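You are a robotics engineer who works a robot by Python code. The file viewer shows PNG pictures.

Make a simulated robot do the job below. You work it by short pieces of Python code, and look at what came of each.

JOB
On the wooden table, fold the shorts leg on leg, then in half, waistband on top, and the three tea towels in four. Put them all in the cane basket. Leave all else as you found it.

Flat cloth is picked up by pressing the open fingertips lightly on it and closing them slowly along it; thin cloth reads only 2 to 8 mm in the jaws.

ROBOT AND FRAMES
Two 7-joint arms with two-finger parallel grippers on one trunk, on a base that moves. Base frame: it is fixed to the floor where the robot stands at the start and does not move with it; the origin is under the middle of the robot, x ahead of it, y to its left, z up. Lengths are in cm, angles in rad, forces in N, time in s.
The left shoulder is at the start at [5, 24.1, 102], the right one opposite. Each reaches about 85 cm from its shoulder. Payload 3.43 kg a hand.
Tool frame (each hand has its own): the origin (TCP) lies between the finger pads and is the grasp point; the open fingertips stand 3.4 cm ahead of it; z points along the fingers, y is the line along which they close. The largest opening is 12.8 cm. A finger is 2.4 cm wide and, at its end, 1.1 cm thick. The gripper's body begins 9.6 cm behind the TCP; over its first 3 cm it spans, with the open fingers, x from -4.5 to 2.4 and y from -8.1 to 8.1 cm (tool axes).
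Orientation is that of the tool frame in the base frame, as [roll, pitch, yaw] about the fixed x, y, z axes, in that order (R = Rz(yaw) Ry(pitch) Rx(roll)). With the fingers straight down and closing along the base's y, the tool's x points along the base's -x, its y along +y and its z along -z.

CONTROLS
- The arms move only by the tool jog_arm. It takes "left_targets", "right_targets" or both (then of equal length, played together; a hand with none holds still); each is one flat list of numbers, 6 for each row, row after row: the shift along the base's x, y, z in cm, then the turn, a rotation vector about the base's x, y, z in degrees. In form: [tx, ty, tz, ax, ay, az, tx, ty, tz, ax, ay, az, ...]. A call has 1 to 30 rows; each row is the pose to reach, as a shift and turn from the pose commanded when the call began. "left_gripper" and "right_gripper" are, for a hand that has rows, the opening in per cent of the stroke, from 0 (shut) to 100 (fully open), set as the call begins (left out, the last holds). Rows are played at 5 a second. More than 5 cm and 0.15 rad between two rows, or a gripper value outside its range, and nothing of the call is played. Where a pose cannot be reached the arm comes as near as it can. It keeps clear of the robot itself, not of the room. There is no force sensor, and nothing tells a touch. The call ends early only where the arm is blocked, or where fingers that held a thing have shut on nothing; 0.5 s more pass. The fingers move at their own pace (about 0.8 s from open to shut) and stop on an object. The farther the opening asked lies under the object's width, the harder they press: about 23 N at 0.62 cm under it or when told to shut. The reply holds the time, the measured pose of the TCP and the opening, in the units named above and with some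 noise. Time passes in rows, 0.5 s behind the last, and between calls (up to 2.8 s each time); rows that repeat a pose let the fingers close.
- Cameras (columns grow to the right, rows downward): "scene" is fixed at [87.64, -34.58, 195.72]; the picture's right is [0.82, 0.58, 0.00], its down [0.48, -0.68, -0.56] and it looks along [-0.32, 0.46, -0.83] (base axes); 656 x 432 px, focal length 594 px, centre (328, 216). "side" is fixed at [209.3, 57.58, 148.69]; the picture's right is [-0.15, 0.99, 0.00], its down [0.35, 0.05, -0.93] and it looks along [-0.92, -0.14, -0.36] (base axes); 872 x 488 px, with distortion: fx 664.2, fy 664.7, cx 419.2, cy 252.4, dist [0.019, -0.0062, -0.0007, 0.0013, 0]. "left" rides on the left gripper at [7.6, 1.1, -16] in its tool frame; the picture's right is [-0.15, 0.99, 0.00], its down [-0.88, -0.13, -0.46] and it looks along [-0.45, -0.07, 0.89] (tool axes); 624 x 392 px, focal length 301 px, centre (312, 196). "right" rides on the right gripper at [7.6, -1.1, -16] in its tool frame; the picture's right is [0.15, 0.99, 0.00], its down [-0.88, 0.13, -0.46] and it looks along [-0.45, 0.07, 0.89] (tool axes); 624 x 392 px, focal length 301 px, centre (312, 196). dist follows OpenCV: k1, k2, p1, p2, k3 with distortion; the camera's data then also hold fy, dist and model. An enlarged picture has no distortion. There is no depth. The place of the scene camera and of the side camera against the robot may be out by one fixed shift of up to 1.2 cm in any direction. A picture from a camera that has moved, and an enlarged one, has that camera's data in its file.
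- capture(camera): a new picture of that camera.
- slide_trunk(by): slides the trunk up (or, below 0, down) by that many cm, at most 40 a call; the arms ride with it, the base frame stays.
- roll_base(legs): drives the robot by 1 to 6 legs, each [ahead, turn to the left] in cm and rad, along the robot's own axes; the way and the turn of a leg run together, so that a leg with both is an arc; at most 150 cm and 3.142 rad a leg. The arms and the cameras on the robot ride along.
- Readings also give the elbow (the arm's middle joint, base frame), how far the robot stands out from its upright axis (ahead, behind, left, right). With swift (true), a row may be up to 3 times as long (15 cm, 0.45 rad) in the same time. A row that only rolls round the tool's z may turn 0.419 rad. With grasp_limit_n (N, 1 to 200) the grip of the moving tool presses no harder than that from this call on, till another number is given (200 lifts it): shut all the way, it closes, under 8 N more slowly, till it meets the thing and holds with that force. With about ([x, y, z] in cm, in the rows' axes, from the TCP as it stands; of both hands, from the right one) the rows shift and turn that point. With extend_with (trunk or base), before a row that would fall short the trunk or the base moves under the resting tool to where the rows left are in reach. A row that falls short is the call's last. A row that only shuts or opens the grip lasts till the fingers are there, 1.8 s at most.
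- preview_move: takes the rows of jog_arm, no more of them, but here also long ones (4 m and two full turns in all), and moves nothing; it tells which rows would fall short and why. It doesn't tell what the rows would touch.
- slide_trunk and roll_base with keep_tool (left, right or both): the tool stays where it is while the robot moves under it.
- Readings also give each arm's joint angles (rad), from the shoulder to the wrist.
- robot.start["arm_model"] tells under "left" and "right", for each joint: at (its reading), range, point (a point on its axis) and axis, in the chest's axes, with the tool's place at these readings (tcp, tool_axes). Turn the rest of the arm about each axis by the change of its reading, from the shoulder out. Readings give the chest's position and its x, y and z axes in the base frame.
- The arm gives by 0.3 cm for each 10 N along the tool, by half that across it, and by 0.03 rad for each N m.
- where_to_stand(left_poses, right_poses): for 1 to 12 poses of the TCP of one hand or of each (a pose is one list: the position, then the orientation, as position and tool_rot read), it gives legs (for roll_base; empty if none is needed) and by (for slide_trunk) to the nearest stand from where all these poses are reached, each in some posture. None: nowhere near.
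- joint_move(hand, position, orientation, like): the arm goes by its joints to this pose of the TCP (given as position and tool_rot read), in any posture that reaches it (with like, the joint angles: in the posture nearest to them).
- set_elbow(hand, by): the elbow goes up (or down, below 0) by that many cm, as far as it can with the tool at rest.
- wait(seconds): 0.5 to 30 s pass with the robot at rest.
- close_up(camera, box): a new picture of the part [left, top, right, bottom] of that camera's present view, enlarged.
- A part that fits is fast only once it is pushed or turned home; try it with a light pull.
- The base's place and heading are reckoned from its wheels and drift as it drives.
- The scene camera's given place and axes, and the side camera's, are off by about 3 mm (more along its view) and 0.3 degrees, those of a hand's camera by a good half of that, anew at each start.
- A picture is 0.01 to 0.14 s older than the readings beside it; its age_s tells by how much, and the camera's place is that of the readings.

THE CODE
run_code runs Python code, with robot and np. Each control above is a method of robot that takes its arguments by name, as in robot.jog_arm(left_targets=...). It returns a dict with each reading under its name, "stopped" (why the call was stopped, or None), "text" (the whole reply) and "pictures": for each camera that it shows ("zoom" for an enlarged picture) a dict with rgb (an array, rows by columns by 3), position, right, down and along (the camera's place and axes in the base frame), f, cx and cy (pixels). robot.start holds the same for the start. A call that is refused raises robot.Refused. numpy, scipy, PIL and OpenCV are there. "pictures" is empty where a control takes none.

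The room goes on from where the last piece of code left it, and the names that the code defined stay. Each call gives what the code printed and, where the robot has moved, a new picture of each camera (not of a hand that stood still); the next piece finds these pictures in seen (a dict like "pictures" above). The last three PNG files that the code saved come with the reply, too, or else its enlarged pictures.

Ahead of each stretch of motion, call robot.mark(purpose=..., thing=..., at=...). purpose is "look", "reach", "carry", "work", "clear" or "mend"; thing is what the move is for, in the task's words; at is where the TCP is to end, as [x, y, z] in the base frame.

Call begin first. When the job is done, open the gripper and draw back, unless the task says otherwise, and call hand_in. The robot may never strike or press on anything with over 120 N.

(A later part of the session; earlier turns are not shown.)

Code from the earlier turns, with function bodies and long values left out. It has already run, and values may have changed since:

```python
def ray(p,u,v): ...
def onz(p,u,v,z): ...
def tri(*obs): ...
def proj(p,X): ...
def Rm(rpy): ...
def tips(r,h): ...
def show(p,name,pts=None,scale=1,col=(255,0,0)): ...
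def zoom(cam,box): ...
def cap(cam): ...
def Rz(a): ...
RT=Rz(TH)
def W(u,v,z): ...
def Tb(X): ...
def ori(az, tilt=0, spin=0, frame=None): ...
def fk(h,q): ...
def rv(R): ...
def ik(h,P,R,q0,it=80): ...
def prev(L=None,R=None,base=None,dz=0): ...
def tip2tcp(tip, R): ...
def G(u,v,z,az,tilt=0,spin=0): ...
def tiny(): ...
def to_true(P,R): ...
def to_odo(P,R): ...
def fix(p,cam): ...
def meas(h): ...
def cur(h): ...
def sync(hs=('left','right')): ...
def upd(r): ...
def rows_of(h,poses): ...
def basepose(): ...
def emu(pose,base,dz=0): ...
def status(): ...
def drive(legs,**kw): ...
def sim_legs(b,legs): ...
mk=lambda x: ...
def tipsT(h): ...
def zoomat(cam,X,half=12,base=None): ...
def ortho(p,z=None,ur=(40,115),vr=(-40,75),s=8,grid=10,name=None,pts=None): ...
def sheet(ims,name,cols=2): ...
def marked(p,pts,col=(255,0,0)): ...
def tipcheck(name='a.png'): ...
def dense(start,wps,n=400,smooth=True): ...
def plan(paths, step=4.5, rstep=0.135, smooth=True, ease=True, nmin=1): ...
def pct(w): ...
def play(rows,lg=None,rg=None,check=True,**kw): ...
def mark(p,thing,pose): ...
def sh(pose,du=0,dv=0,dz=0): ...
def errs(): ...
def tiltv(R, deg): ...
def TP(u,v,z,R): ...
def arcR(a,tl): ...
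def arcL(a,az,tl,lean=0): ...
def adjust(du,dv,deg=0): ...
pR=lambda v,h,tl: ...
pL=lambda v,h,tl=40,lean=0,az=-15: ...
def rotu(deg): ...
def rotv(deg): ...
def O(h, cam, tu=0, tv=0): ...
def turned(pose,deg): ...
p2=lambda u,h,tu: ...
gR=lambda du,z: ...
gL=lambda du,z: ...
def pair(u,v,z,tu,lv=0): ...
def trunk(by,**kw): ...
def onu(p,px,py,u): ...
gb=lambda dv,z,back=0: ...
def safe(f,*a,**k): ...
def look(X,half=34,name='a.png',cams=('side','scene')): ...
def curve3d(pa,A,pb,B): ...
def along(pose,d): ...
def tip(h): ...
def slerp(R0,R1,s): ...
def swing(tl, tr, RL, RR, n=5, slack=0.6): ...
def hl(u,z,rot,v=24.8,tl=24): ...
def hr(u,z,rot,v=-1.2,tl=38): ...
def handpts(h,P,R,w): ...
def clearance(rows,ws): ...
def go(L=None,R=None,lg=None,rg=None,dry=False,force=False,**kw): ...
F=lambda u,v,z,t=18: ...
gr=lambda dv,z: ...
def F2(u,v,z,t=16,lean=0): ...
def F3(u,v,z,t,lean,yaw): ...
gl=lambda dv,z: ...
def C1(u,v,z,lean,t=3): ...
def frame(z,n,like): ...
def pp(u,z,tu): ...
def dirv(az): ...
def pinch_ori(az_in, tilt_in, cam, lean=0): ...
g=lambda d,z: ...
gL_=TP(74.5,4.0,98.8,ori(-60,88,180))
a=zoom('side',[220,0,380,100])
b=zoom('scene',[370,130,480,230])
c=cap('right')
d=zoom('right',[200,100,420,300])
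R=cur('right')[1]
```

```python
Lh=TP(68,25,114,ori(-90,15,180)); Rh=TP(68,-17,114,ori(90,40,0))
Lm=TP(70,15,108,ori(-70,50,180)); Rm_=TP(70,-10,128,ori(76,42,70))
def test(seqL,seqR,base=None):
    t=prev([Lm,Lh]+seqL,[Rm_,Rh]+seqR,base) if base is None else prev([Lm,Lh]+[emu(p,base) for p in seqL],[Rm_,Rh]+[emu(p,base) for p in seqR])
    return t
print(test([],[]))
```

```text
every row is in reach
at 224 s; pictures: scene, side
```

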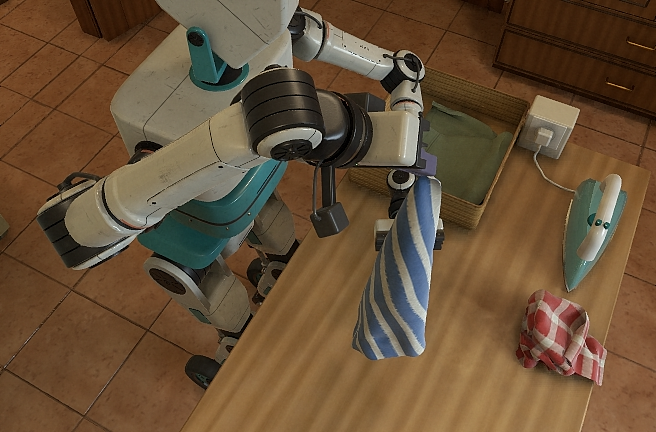

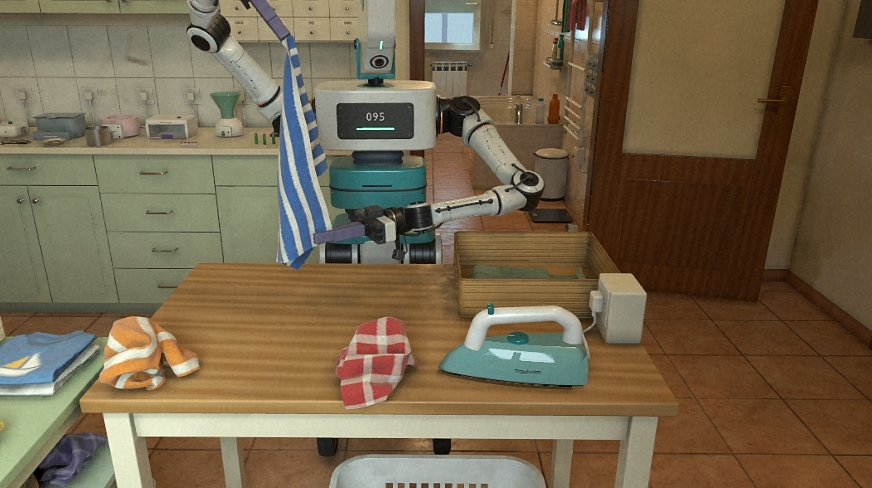

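```python
def arcseq(un,uf,v0,v1,tn,tf,near,ln=(0,0),lf=(0,0),yn=0,yf=0,n=6):
    N=[];Ff=[];r=abs(v1-v0)/2
    for s in np.r_[-1,np.linspace(0,1,n)]:
        z=80.3+r*0.85*np.sin(np.pi*max(s,0))+(15 if s<0 else 0);s=max(s,0);v=v0+(v1-v0)*(1-np.cos(np.pi*s))/2
        N.append(F3(un,v,z,tn,ln[0]+(ln[1]-ln[0])*s,yn));Ff.append(F3(uf,v,z,tf,lf[0]+(lf[1]-lf[0])*s,yf))
    return (N,Ff) if near=='left' else (Ff,N)
print(Tb(rotu(10)@np.array([0,0,-1.])))
for near in('right','left'):
  for un in(60,64,68):
    for tn,tf in((36,14),(42,20)):
        L,R=arcseq(un,un+10.5,28,-15,tn,tf,near,(-5,-15),(-5,-25)) if near=='right' else arcseq(un,un+10.5,28,-15,tn,tf,near,(-10,-25),(5,-5))
        print(near,un,tn,tf,test(L,R)[:330])
```

```text
[-0.    0.17 -0.98]
right 60 36 14 left hand would fall short: row 8, 9 (row 8: the arm would meet the robot's body; short by 2.6 cm and 0.017 rad; no clear posture reaches the last pose from here; it does with the tool turned by [-0.489, -0.122, -0.122] rad about the base axes; with extend_with the robot looks for a place from which the rows are in reach)
right 
right 60 42 20 left hand would fall short: row 8, 9 (row 8: the arm would meet the robot's body; short by 2.1 cm and 0.017 rad; no clear posture reaches the last pose from here; it does with the tool turned by [-0.471, -0.14, -0.157] rad about the base axes; with extend_with the robot looks for a place from which the rows are in reach)
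right h
right 64 36 14 left hand would fall short: row 8, 9 (row 8: the arm would meet the robot's body; short by 4.4 cm and 0.017 rad; no clear posture reaches the last pose from here; with extend_with the robot looks for a place from which the rows are in reach)
right hand would fall short: row 8, 9 (row 8: joint 4 at its end (1 is at the shoulder);
right 64 42 20 left hand would fall short: row 8, 9 (row 8: the arm would meet the robot's body; short by 3.1 cm and 0.017 rad; no clear posture reaches the last pose from here; it does with the tool turned by [-0.471, -0.14, -0.157] rad about the base axes; with extend_with the robot looks for a place from which the rows are in reach)
right h
right 68 36 14 left hand would fall short: row 8, 9 (row 8: the arm would meet the robot's body; short by 7.0 cm and 0.035 rad; no clear posture reaches the last pose from here; with extend_with the robot looks for a place from which the rows are in reach)
right 68 42 20 left hand would fall short: row 8, 9 (row 8: the arm would meet the robot's body; short by 5.6 cm and 0.017 rad; no clear posture reaches the last pose from here; with extend_with the robot looks for a place from which the rows are in reach)
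right hand would fall short: row 9 (row 9: joint 3, 5 at its end (1 is at the shoulder);
left 60 36 14 left hand would fall short: row 3, 4, 5, 6, 8, 9 (row 3: joint 4 at its end (1 is at the shoulder); short by 5.2 cm and 0.384 rad; no clear posture reaches the last pose from here; it does with the tool turned by [-0.401, -0.192, -0.279] rad about the base axes; with extend_with the robot looks for a place from which the rows ar
left 60 42 20 left hand would fall short: row 3, 4, 5, 6, 8, 9 (row 3: joint 4 at its end (1 is at the shoulder); short by 7.0 cm and 0.559 rad; no clear posture reaches the last pose from here; it does with the tool turned by [-0.367, -0.192, -0.314] rad about the base axes; with extend_with the robot looks for a place from which the rows ar
left 64 36 14 left hand would fall short: row 8, 9 (row 8: the arm would meet the robot's body; short by 3.7 cm and 0.017 rad; no clear posture reaches the last pose from here; it does with the tool turned by [-0.401, -0.192, -0.279] rad about the base axes; with extend_with the robot looks for a place from which the rows are in reach)
left 64 42 20 left hand would fall short: row 3, 4, 8, 9 (row 3: joint 4 at its end (1 is at the shoulder); short by 3.7 cm and 0.297 rad; no clear posture reaches the last pose from here; it does with the tool turned by [-0.367, -0.192, -0.314] rad about the base axes; with extend_with the robot looks for a place from which the rows are in r
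left 68 36 14 left hand would fall short: row 8, 9 (row 8: the arm would meet the robot's body; short by 3.1 cm and 0.017 rad; no clear posture reaches the last pose from here; it does with the tool turned by [-0.401, -0.192, -0.279] rad about the base axes; with extend_with the robot looks for a place from which the rows are in reach)
left 68 42 20 left hand would fall short: row 8, 9 (row 8: the arm would meet the robot's body; short by 3.9 cm and 0.017 rad; no clear posture reaches the last pose from here; it does with the tool turned by [-0.367, -0.192, -0.314] rad about the base axes; with extend_with the robot looks for a place from which the rows are in reach)
at 224 s; pictures: scene, side
```

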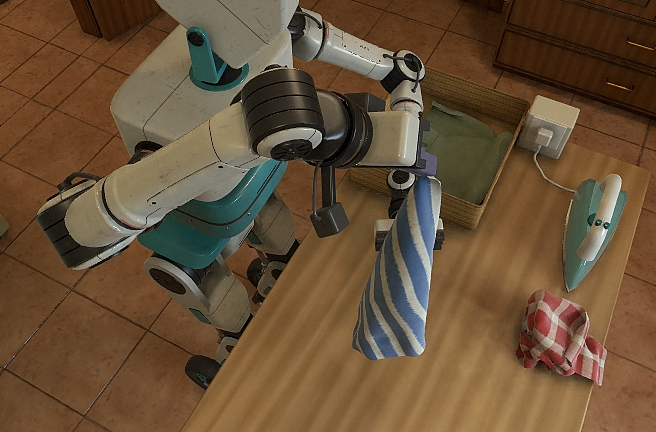

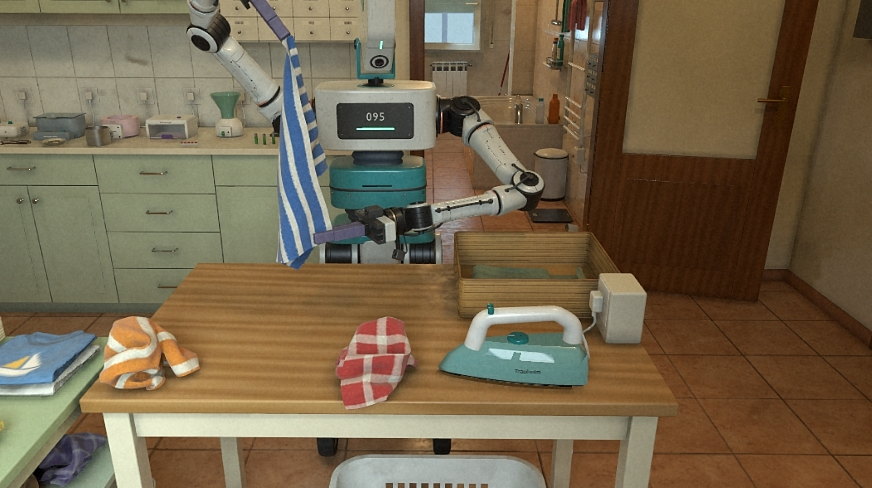

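```python
def Q(u,v,z,t,lean=0,yaw=0): return TP(u,v,z,rotu(lean)@rotv(t)@ori(yaw,0,0))
def inl(u,v,z,lean=0,sp=10.5,tn=24,tf=5): return Q(u+sp/2,v,z,tf,lean),Q(u-sp/2,v,z,tn,lean)
def sbs(u,v,z,tu=0,lv=0,sp=10.5,ap=9.5): return TP(u,v+sp/2,z,O('left',90,tu,-ap+lv)),TP(u,v-sp/2,z,O('right',90,tu,ap+lv))
def unz(ps): return [p[0] for p in ps],[p[1] for p in ps]
for u in(60,64,68,72):
    ps=[inl(u,26,100,0),inl(u,28,80,-5),inl(u,24,104,-5),inl(u,10,95,-12),inl(u,0,82,-20),inl(u,-4,82,-22),inl(u,10,92,-10),inl(u,22,80,-6)]
    L,R=unz(ps);L=[TP(u+5,24,110,ori(45,0,0)@np.eye(3))]+L;R=[Q(u-5,0,105,20,0,45)]+R
    print(u,test(L,R)[:400])
for u0,u1 in((56,79),(60,83)):
    ps=[sbs(u0,12,126),sbs(u1,12,104,10),sbs(u0,12,82,10),sbs(u0-4,12,82,10),sbs(u1-8,12,92,5),sbs(u1-2,12,80,-5),sbs(u1-10,12,108,0)]
    print('sbs',u0,test(*unz(ps))[:400])
```

```text
60 right hand would fall short: row 5 (row 5: the arm would meet the robot's body; short by 5.0 cm and 0.017 rad; another posture of the arm reaches the last pose; with extend_with the robot looks for a place from which the rows are in reach)
64 every row is in reach
68 every row is in reach
72 left hand would fall short: row 9 (row 9: the arm would meet the robot's body; short by 0.6 cm and 0.0 rad; another posture of the arm reaches the last pose; with extend_with the robot looks for a place from which the rows are in reach)
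sbs 56 every row is in reach
sbs 60 every row is in reach
at 224 s; pictures: scene, side
```

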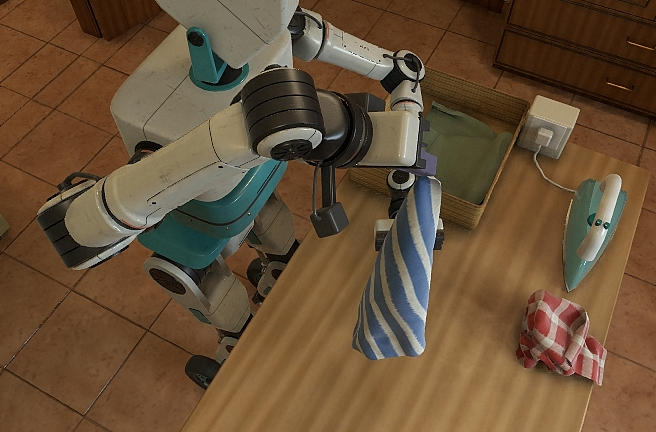

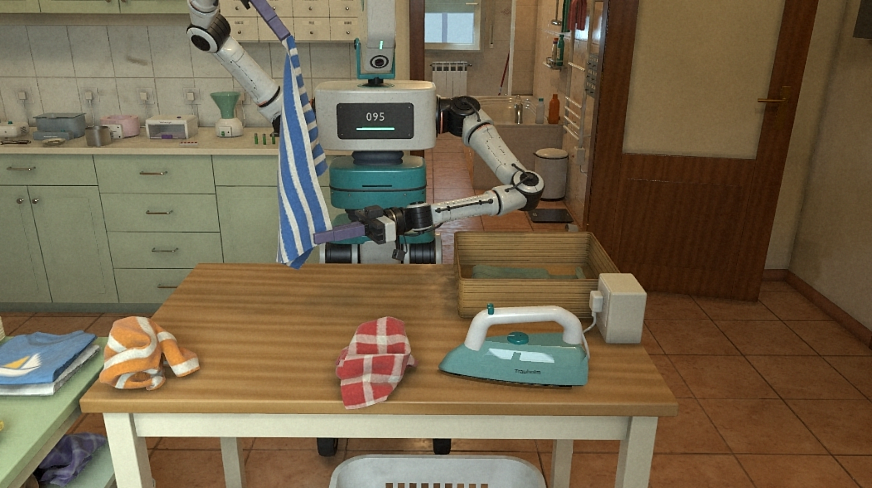

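```python
def swing2(tl,tr,RL,RR,n=5,slack=0.6,bump=0):
    L,R=swing(tl,tr,RL,RR,n,slack)
    b=[bump*np.sin(np.pi*s) for s in np.linspace(0,1,n+1)[1:]]
    return [sh(p,0,0,x) for p,x in zip(L,b)],[sh(p,0,0,x) for p,x in zip(R,b)]
L,R=swing2((59,26.2,112.5),(59,-15.6,114),ori(-90,8,180),ori(90,40,0),6,0.8,6)
for p in R: x=RT.T@p[1][:,0]; print(np.round(np.degrees(np.arctan2(x[1],x[0]))),end=' ')
print(go(L,R,dry=True))
mark('work','blue tea towel, spread it',L[-1])
go(L,R,step=4.0)
status()
a=zoom('side',[180,100,520,300]); b=zoom('scene',[230,130,480,380])
sheet([a,b],'now.png',2)
```

```text
-42.0 -21.0 0.0 24.0 55.0 90.0 (23, 'every row is in reach')
left tcp(uvz) [ 59.07  26.76 115.78] err [ 0.07  0.08 -0.09] rot err 0.004 w 0.2 q [ 2.54  0.58 -2.06  1.86  2.43 -1.39 -0.57] elbow [ 41.74  54.48 139.8 ]
right tcp(uvz) [ 59.03 -17.72 116.59] err [ 0.03  0.06 -0.01] rot err 0.006 w 0.17 q [ 2.16  1.5  -1.65  1.77 -0.75  1.74 -0.99] elbow [ 33.85 -40.34 120.2 ]
base [22.66 13.9   2.48] chest z 118.0 t 228.9 stopped None
at 229 s; pictures: scene, right, left, side, now.png
```

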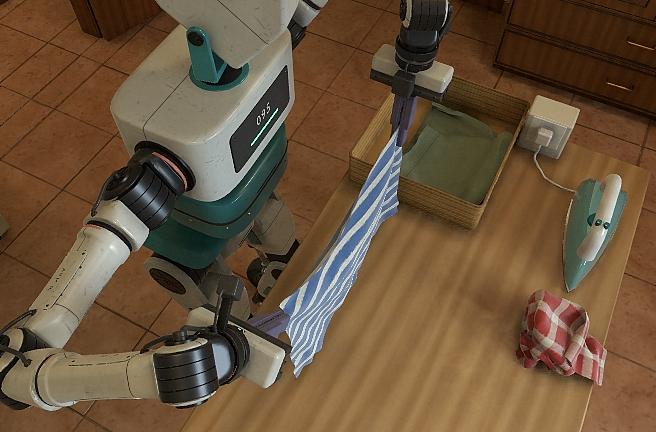

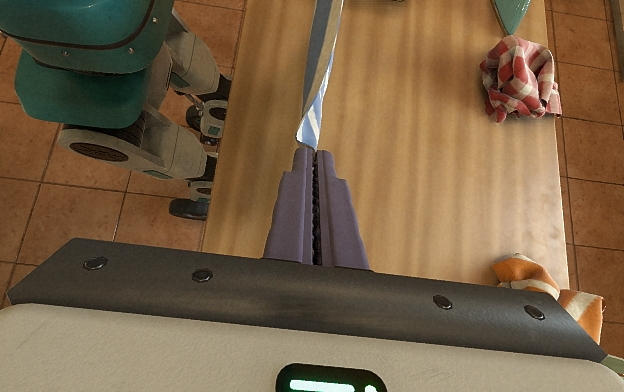

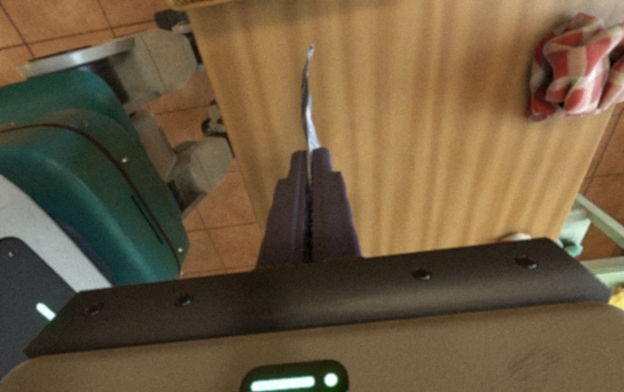

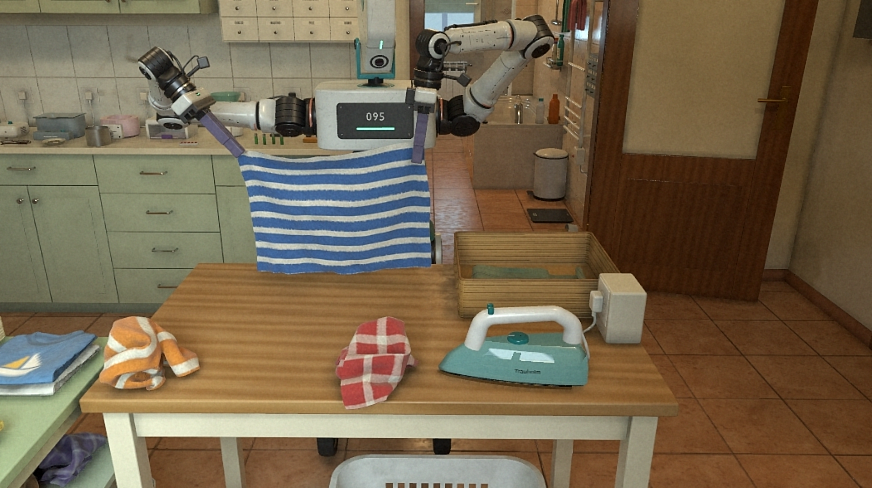

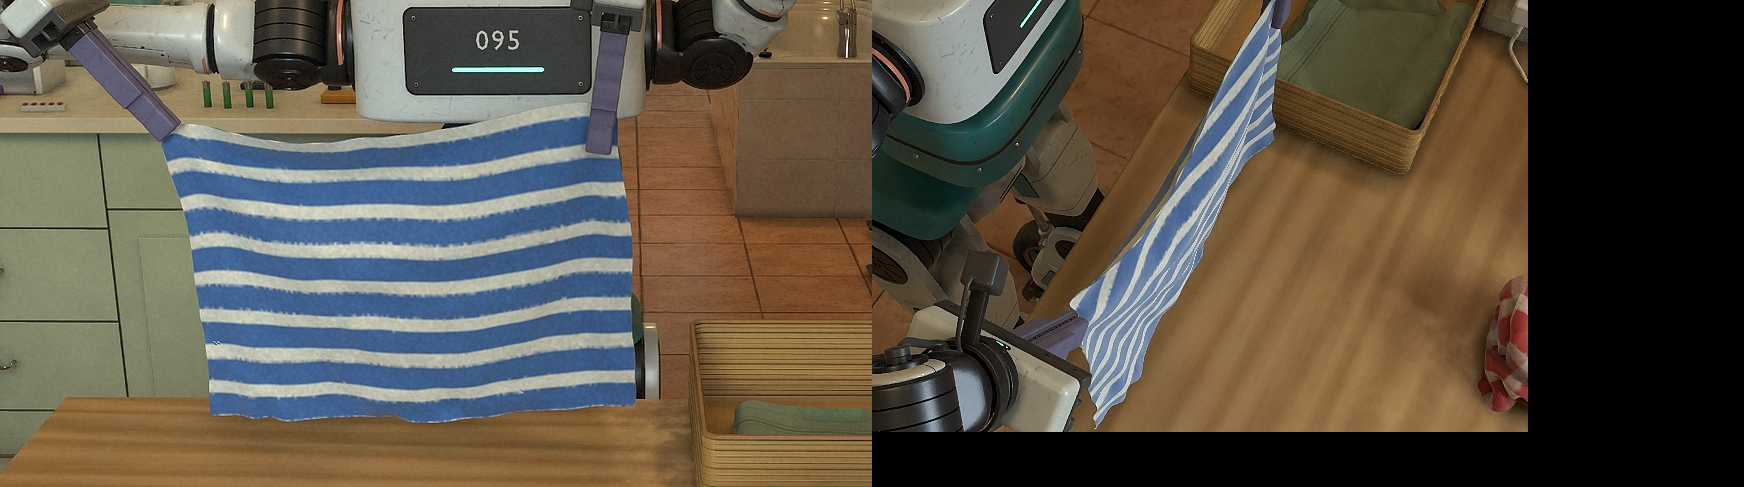

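```python
for o in(((a,211,415),(b,224,429)),((a,635,405),(b,403,127))):
    X,e=tri(*o);print(Tb(X).round(1),e)
for p in((590,102),(612,100),(180,124),(165,143),(330,143),(420,423),(285,422),(620,150)): print(p,onu(a,*p,59).round(1))
```

```text
[ 58.7 -14.2  83.9] [0.03, 0.03]
[60.2 30.6 86.4] [0.49, 0.49]
(590, 102) [ 59.   25.7 117.2]
(612, 100) [ 59.   27.8 117.4]
(180, 124) [ 59.  -14.5 114.9]
(165, 143) [ 59.  -16.1 113. ]
(330, 143) [ 59.    0.1 113.1]
(420, 423) [59.   7.8 83.3]
(285, 422) [59.  -6.4 83.3]
(620, 150) [ 59.   28.6 112.5]
at 229 s; pictures: none, as the robot has not moved
```

```python
def hl2(u,z,t=0,v=26.4): return TP(u,v,z,rotv(t)@ori(-90,8,180))
def hr2(u,z,t=0,v=-15.8): return TP(u,v,z,rotv(t)@ori(90,40,0))
sL,sR=26.3,30.0
way=[(58.0,-1.5),(60.5,1.0),(63.8,4.3),(68.5,9.0),(73.6,14.2)]
L=[hl2(u,80.2+sL-l) for u,l in way];R=[hr2(u,80.2+sR-l) for u,l in way]
mark('work','blue tea towel, first fold',L[-1])
go(L,R,step=2.2)
status()
a=zoom('side',[180,140,520,340]); b=zoom('scene',[250,170,500,400])
sheet([a,b,seen['left'] if False else cap('left'),cap('right')],'now.png',2)
```

```text
left tcp(uvz) [73.66 26.88 95.58] err [ 0.06  0.01 -0.09] rot err 0.002 w 0.2 q [ 1.98  0.39 -2.16  1.47  2.12 -1.12 -0.77] elbow [ 53.23  50.05 128.5 ]
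right tcp(uvz) [ 73.63 -17.93  98.62] err [0.03 0.06 0.02] rot err 0.005 w 0.17 q [ 1.8   1.15 -1.94  1.32 -0.73  1.35 -1.52] elbow [ 44.14 -36.73 120.4 ]
base [22.66 13.89  2.48] chest z 117.92 t 232.5 stopped None
at 233 s; pictures: scene, right, left, side, now.png
```

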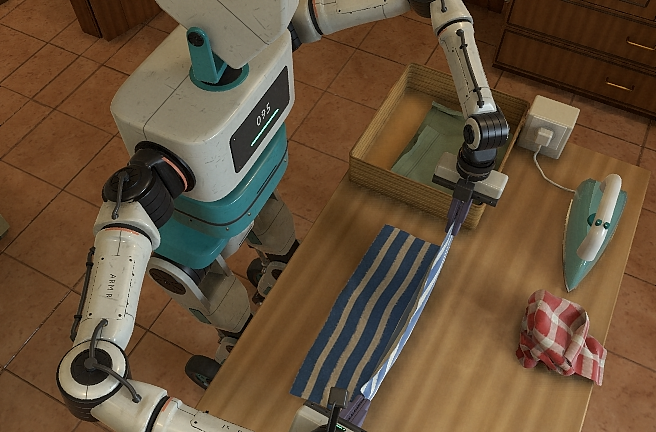

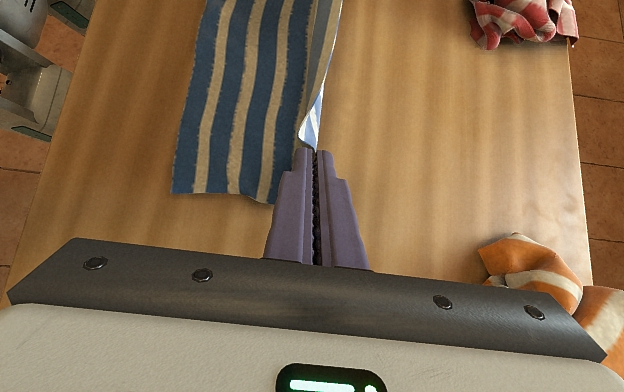

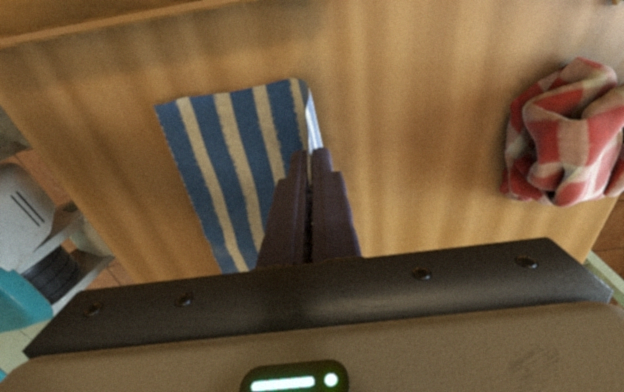

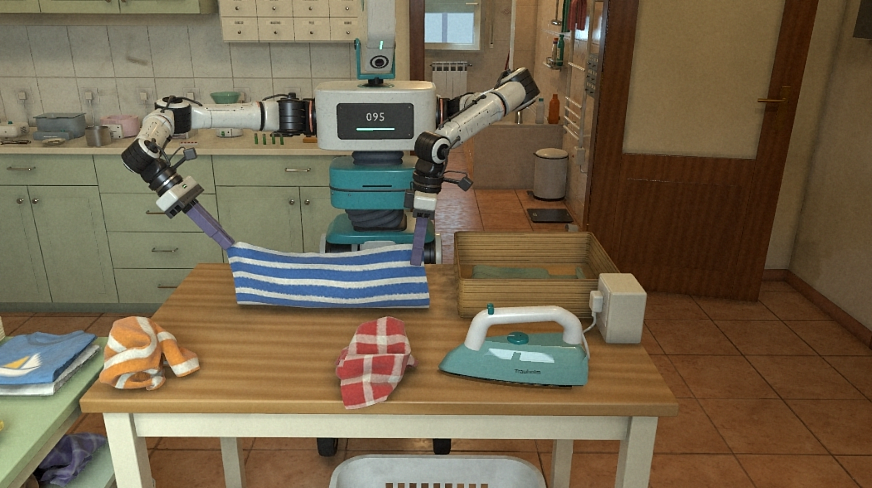

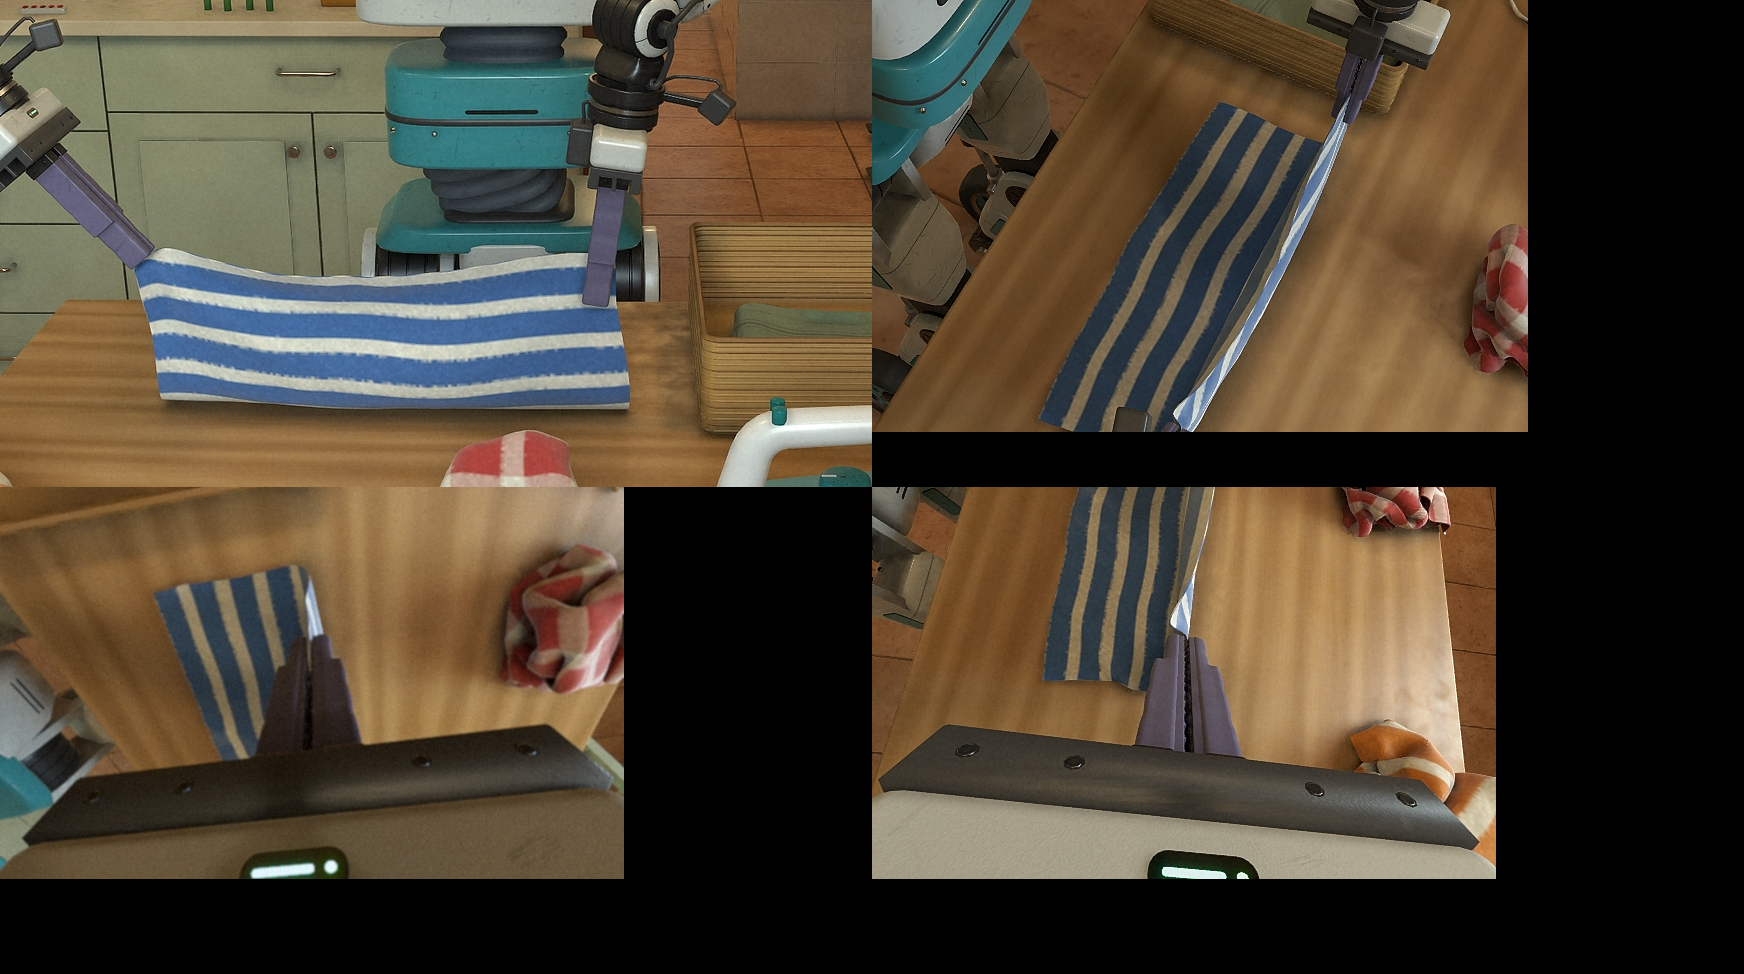

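```python
for p in((1218-872,102),(1039-872,421),(1150-872,205),(1320-872,143)): print(Tb(onz(b,*p,80.1)).round(1))
print(Tb(onz(seen['right'],172,193,80.1)).round(1),Tb(onz(seen['left'],155,105,80.1)).round(1),Tb(onz(seen['left'],295,79,80.3)).round(1),Tb(onz(seen['right'],272,203,80.3)).round(1))
```

```text
[58.4 28.6 80.1]
[ 58.5 -16.5  80.1]
[57.3 11.7 80.1]
[71.9 29.  80.1]
[ 58.3 -15.3  80.1] [57.7 29.7 80.1] [72.1 30.2 80.3] [ 70.  -14.9  80.3]
at 233 s; pictures: none, as the robot has not moved
```

```python
L=[hl2(68.6,87.6,22,26.9),hl2(62.7,81.7,45,27.2)];R=[hr2(67.0,89.8,18,-15.6),hr2(59.3,82.0,35,-15.5)]
print(go(L,R,dry=True))
mark('work','blue tea towel, first fold',L[-1])
go(L,R,step=2.2,rstep=0.1)
status()
a=zoom('side',[180,190,520,390]); b=zoom('scene',[250,180,500,420])
sheet([a,b,cap('left'),cap('right')],'now.png',2)
```

```text
(8, 'every row is in reach')
left tcp(uvz) [60.3  27.66 84.02] err [-0.02 -0.02 -0.06] rot err 0.008 w 0.2 q [ 1.4   0.67 -2.22  2.41  0.08 -1.39  0.47] elbow [ 50.34  57.52 112.5 ]
right tcp(uvz) [ 57.79 -17.66  84.15] err [-0.01  0.02  0.02] rot err 0.004 w 0.17 q [ 1.56  1.81 -2.26  2.05 -0.7   0.46 -2.42] elbow [ 24.43 -40.54 116.7 ]
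base [22.66 13.9   2.48] chest z 117.95 t 235.7 stopped None
at 236 s; pictures: scene, right, left, side, now.png
```

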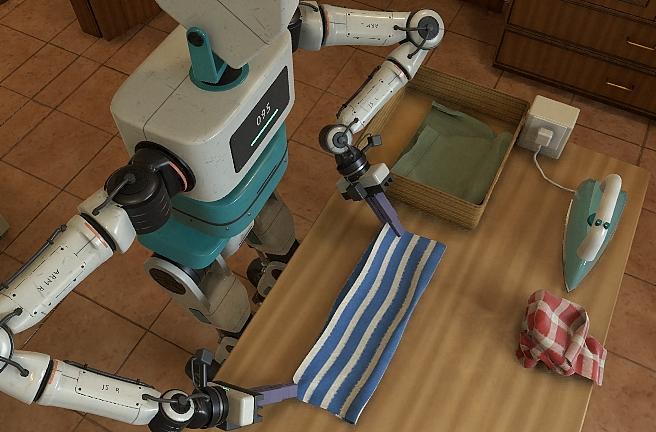

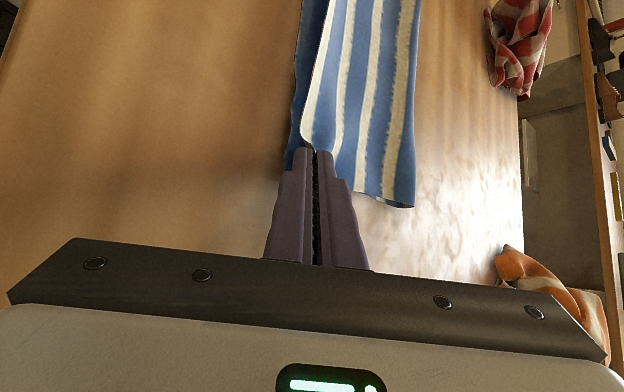

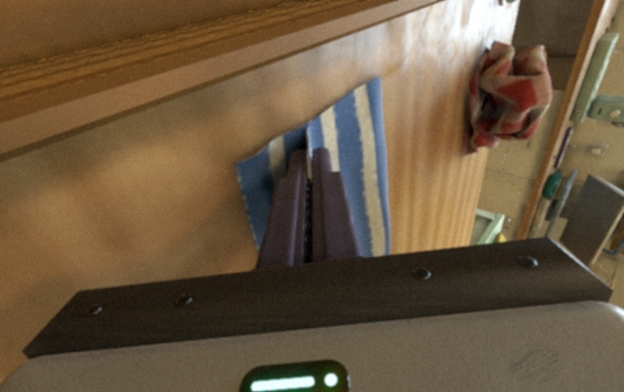

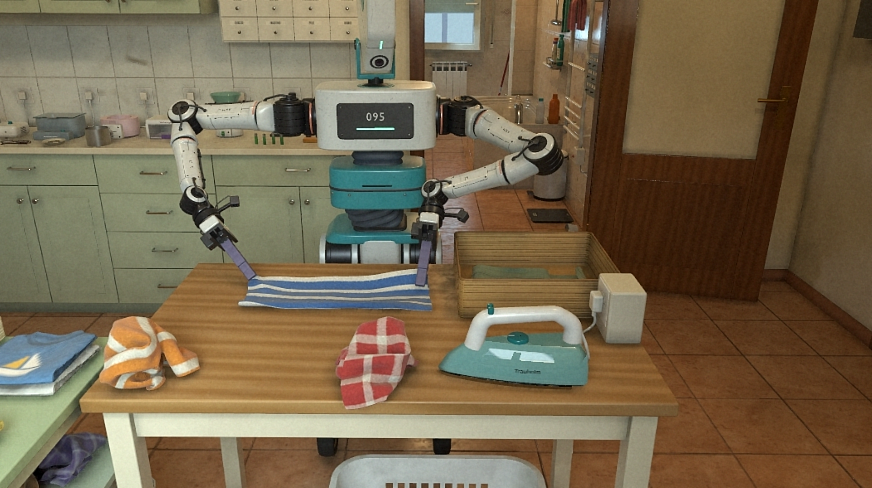

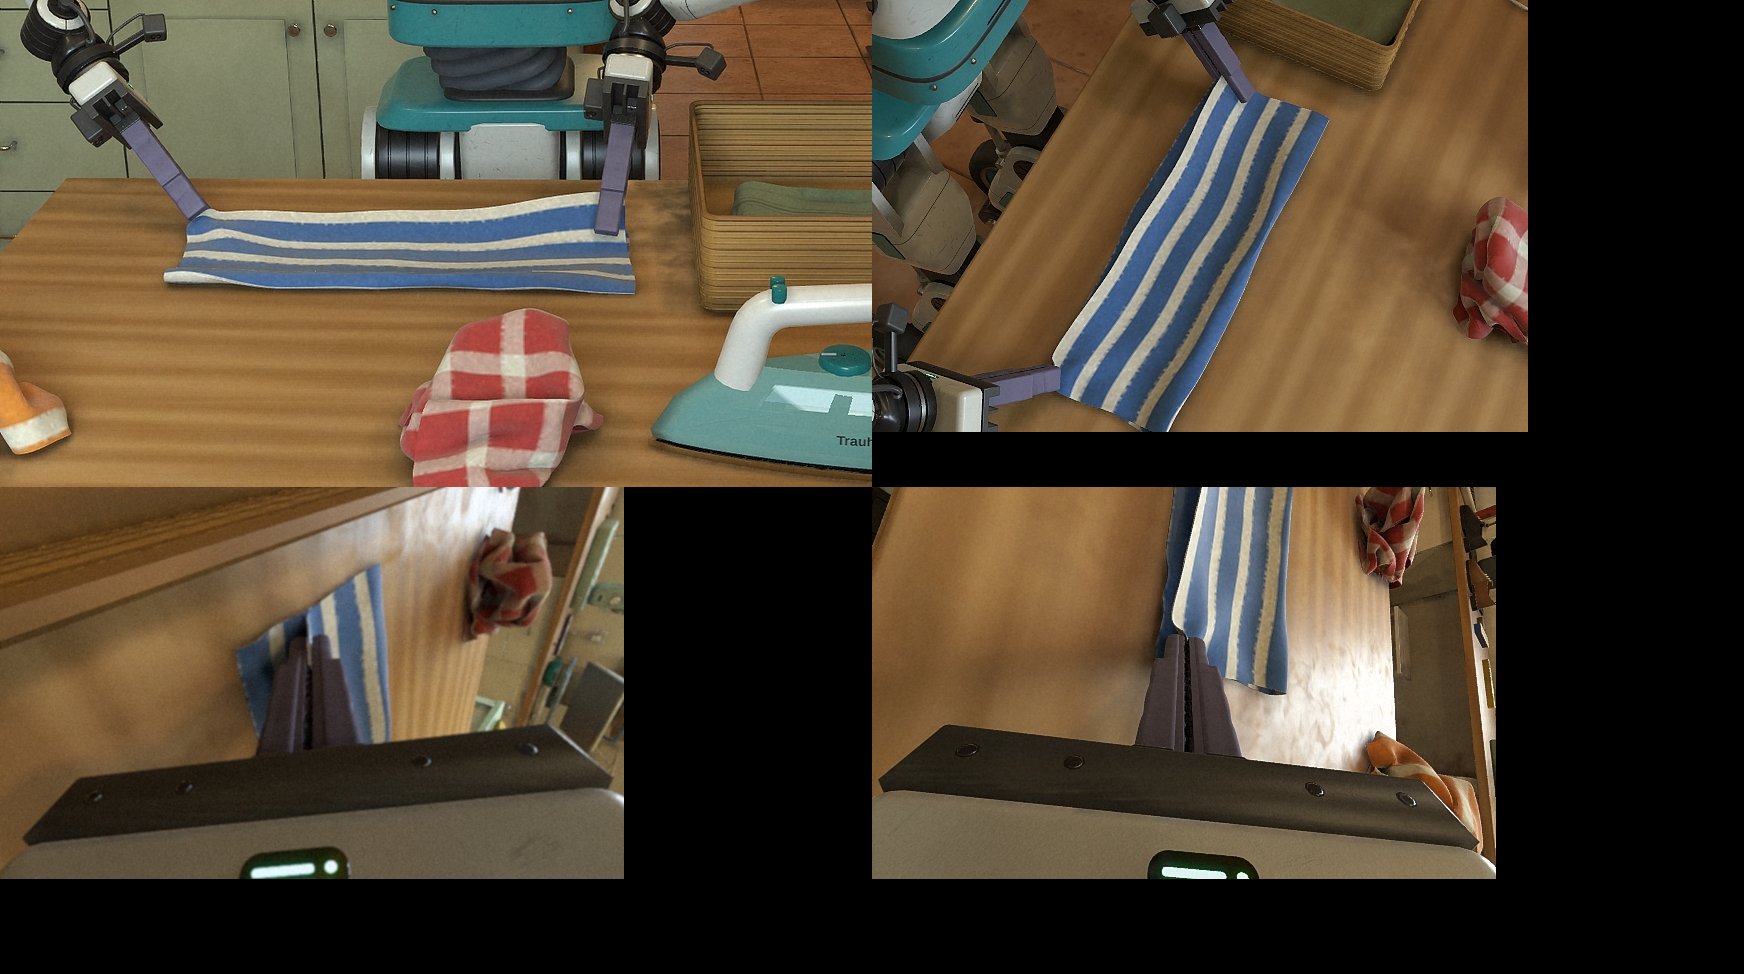

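```python
L=[hl2(62.5,82.0,45,27.2),hl2(60.2,82.3,38,27.3),hl2(56.0,82.8,24,27.4),hl2(55.5,88,15,27.4)]
R=[hr2(59.2,82.3,35,-15.5),hr2(58.2,82.6,33,-16.2),hr2(56.0,83.5,26,-17.5),hr2(55.5,89,18,-17)]
print(go(L,R,lg=2.2,rg=2.2,dry=True))
mark('clear','blue tea towel',L[-1])
safe(go,L[:1],R[:1],lg=2.2,rg=2.2,nmin=2)
go(L[1:],R[1:],step=2.5,rstep=0.1)
status()
a=zoom('side',[180,190,520,390]); b=zoom('scene',[250,190,500,432])
sheet([a,ortho(b,80.4,(50,82),(-24,36),14)],'now.png',2)
```

```text
(6, 'every row is in reach')
Traceback (most recent call last):
  File "code105", line 6, in <module>
    go(L[1:],R[1:],step=2.5,rstep=0.1)
    ~~^^^^^^^^^^^^^^^^^^^^^^^^^^^^^^^^
  File "code59", line 37, in go
    return _go(L,R,lg=lg,rg=rg,dry=dry,**kw)
  File "code13", line 49, in go
    return play(rows,lg,rg,check,**kw)
  File "code13", line 33, in play
    if 'every row is in reach' not in t: raise RuntimeError('preview: '+t)
                                         ^^^^^^^^^^^^^^^^^^^^^^^^^^^^^^^^^
RuntimeError: preview: left hand would fall short: row 4 (row 4: joint 4 at its end (1 is at the shoulder); short by 0.7 cm and 0.035 rad; another posture of the arm reaches the last pose; with extend_with the robot looks for a place from which the rows are in reach)
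at 237 s; pictures: scene, right, left, side
```

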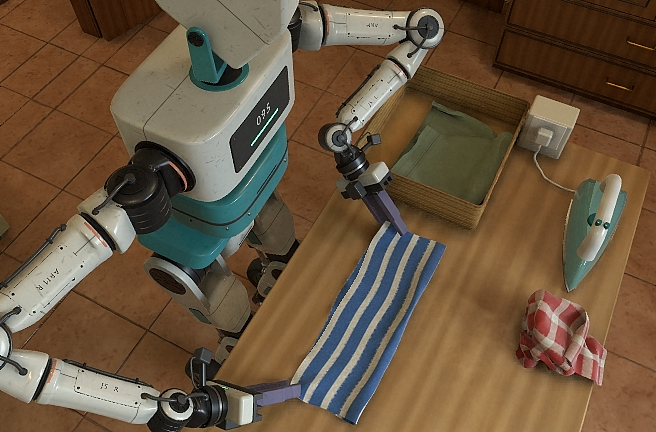

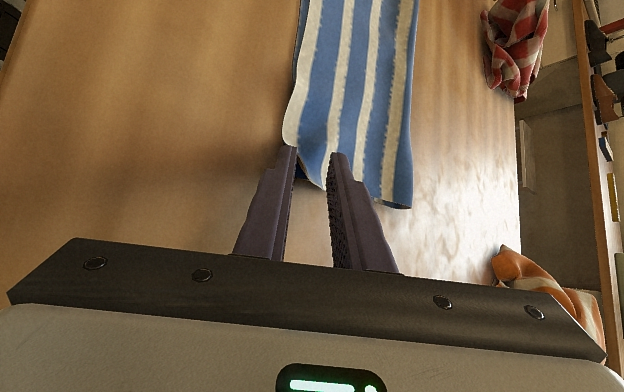

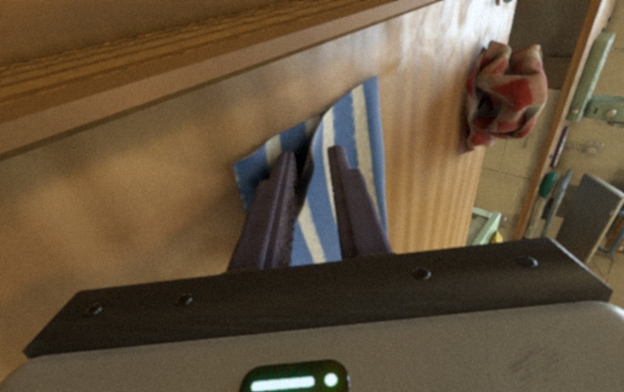

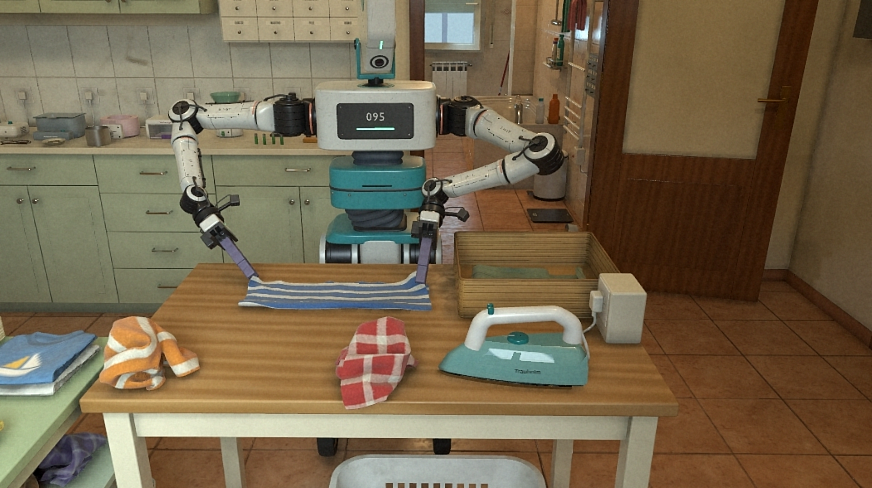

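```python
L=[hl2(60.2,82.3,32,27.3),hl2(56.5,82.8,14,27.4),hl2(56.5,88,4,27.4)]
print(go(L,R[1:],dry=True))
go(L,R[1:],step=2.5,rstep=0.12)
status()
a=zoom('side',[180,190,520,390]); b=zoom('scene',[250,190,500,432])
sheet([a,ortho(b,80.4,(50,82),(-24,36),14)],'now.png',2)
```

```text
(7, 'every row is in reach')
left tcp(uvz) [56.27 27.88 91.3 ] err [ 0.    0.   -0.06] rot err 0.006 w 2.2 q [ 1.81  0.76 -1.96  2.28  1.5  -1.14 -0.12] elbow [ 48.69  59.47 122.9 ]
right tcp(uvz) [ 54.68 -19.17  91.44] err [-0.01  0.02 -0.04] rot err 0.002 w 2.17 q [ 1.38  1.92 -1.76  2.12 -0.92  0.9  -1.83] elbow [ 21.57 -40.04 119.2 ]
base [22.66 13.9   2.48] chest z 117.93 t 239.0 stopped None
at 239 s; pictures: scene, right, left, side, now.png
```

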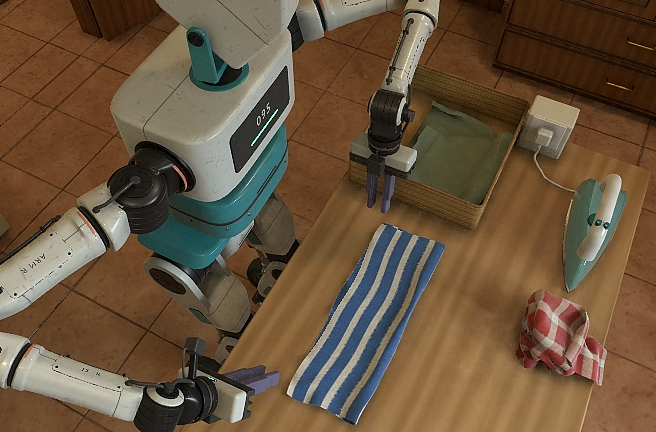

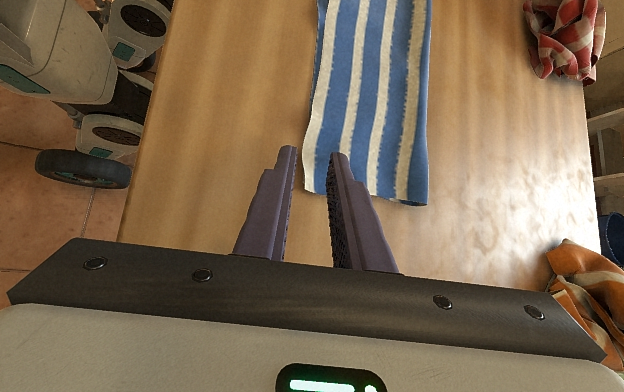

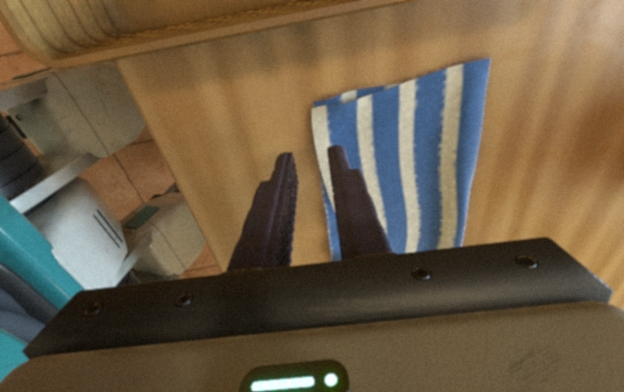

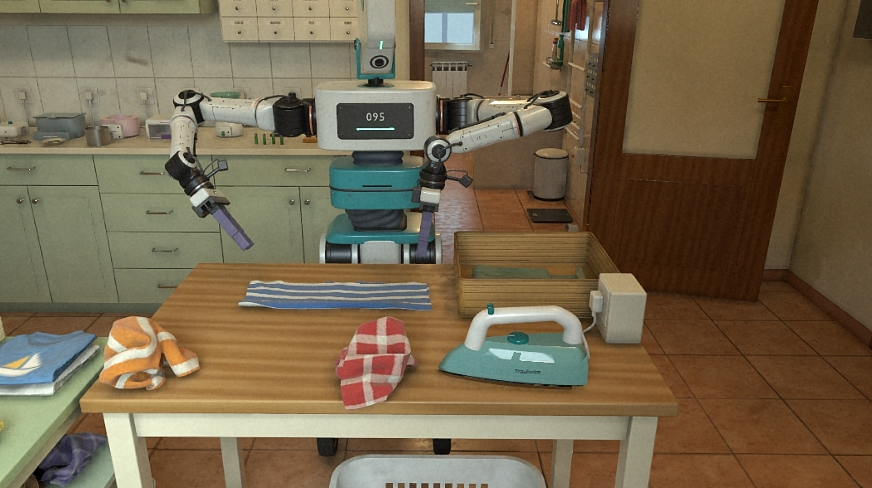

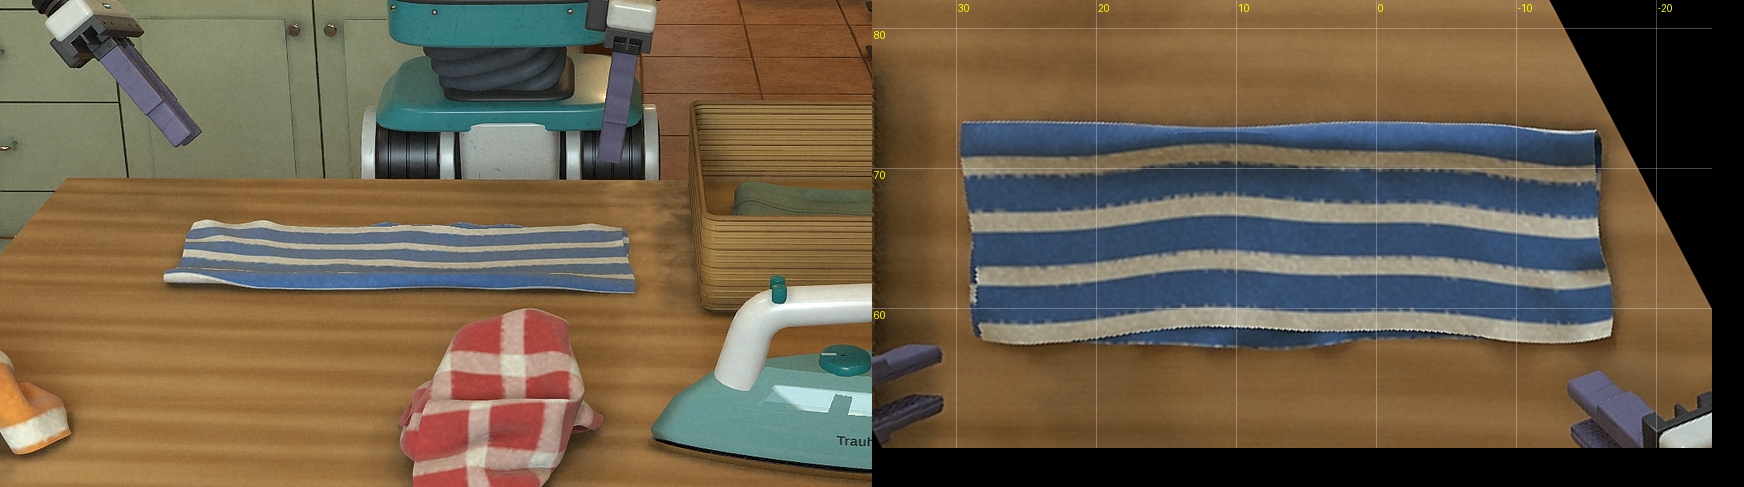

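```python
def QL(u,v,z,t,lean=0,yaw=0):
    # closing along v, camera on the far side; z of the lowest tip edge
    R=rotu(lean)@rotv(t)@ori(yaw,0,0);return TP(u,v,z+1.2*abs(R[2,0]),R)
gL_=QL(70.7,28.0,79.85,0,-3);gR_=QL(60.4,27.4,79.85,19,-3)
L=[TP(63,27.7,89,ori(55,0,0)),sh(gL_,0,0,7.5),sh(gL_,0,0,5),sh(gL_,0,0,3)]
R=[TP(57,-5,90,rotv(18)@ori(70,22,0)),QL(59.5,14,88,19,3,25),sh(gR_,0,-1.5,5.5),sh(gR_,0,0,3)]
print(go(L,R,lg=5,rg=5,dry=True))
mark('reach','blue tea towel, left end',gL_)
go(L,R,lg=5,rg=5)
status()
a=zoom('side',[320,200,500,330]); b=zoom('scene',[340,170,480,290])
sheet([a,b,cap('left'),cap('right')],'now.png',2)
```

```text
(17, 'right hand would fall short: row 4, 5, 6, 7, 8, 9, 10, 11, 12, 13, 14, 15, 16, 17 (row 4: joint 4 at its end (1 is at the shoulder); short by 1.7 cm and 0.052 rad; the last pose is in reach with the trunk moved by -30.0 cm; with extend_with the robot looks for a place from which the rows are in reach)')
Traceback (most recent call last):
  File "code107", line 9, in <module>
    go(L,R,lg=5,rg=5)
    ~~^^^^^^^^^^^^^^^
  File "code59", line 37, in go
    return _go(L,R,lg=lg,rg=rg,dry=dry,**kw)
  File "code13", line 49, in go
    return play(rows,lg,rg,check,**kw)
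  File "code13", line 33, in play
    if 'every row is in reach' not in t: raise RuntimeError('preview: '+t)
                                         ^^^^^^^^^^^^^^^^^^^^^^^^^^^^^^^^^
RuntimeError: preview: right hand would fall short: row 4, 5, 6, 7, 8, 9, 10, 11, 12, 13, 14, 15, 16, 17 (row 4: joint 4 at its end (1 is at the shoulder); short by 1.7 cm and 0.052 rad; the last pose is in reach with the trunk moved by -30.0 cm; with extend_with the robot looks for a place from which the rows are in reach)
at 239 s; pictures: scene, side
```

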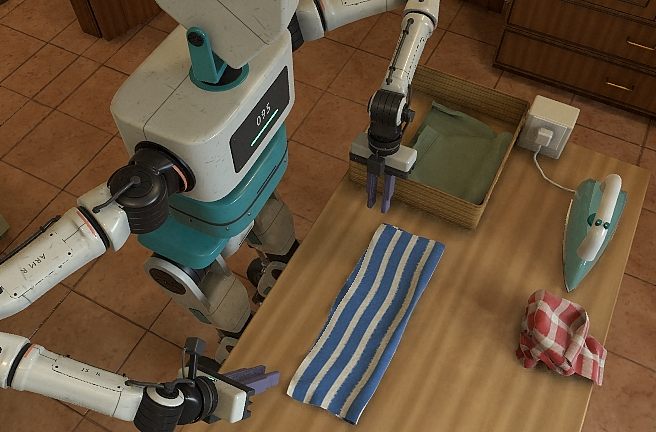

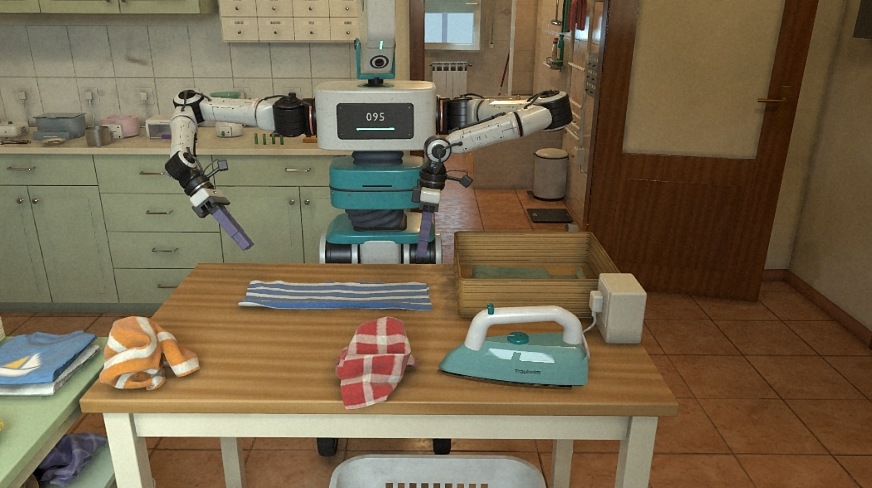

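```python
R=[TP(62,-5,89,rotv(12)@ori(70,22,0)),QL(62,14,87.5,16,3,25),sh(gR_,0,-1.5,5.5),sh(gR_,0,0,3)]
print(go(L,R,lg=5,rg=5,dry=True))
def inl2(v,z,lean,tn=19,tf=0): return Q(70.7,v+0.3,z,tf,lean),Q(60.4,v-0.3,z,tn,lean)
for tn,tf in((19,0),(17,-2),(22,3)):
    ps=[(gL_,gR_),inl2(26,90,-5,tn,tf),inl2(26.5,100,-8,tn,tf),inl2(19,100,-5,tn,tf),inl2(9,91,-10,tn,tf),inl2(0,82,-14,tn,tf),inl2(-5,82.5,-20,tn,tf),inl2(-5,88,-20,tn,tf),inl2(17,80,-4,tn,tf)]
    l,r=unz(ps);print(tn,tf,prev(L+l,R+r)[:500])
```

```text
(17, 'every row is in reach')
19 0 every row is in reach
17 -2 every row is in reach
22 3 every row is in reach
at 239 s; pictures: scene, side
```

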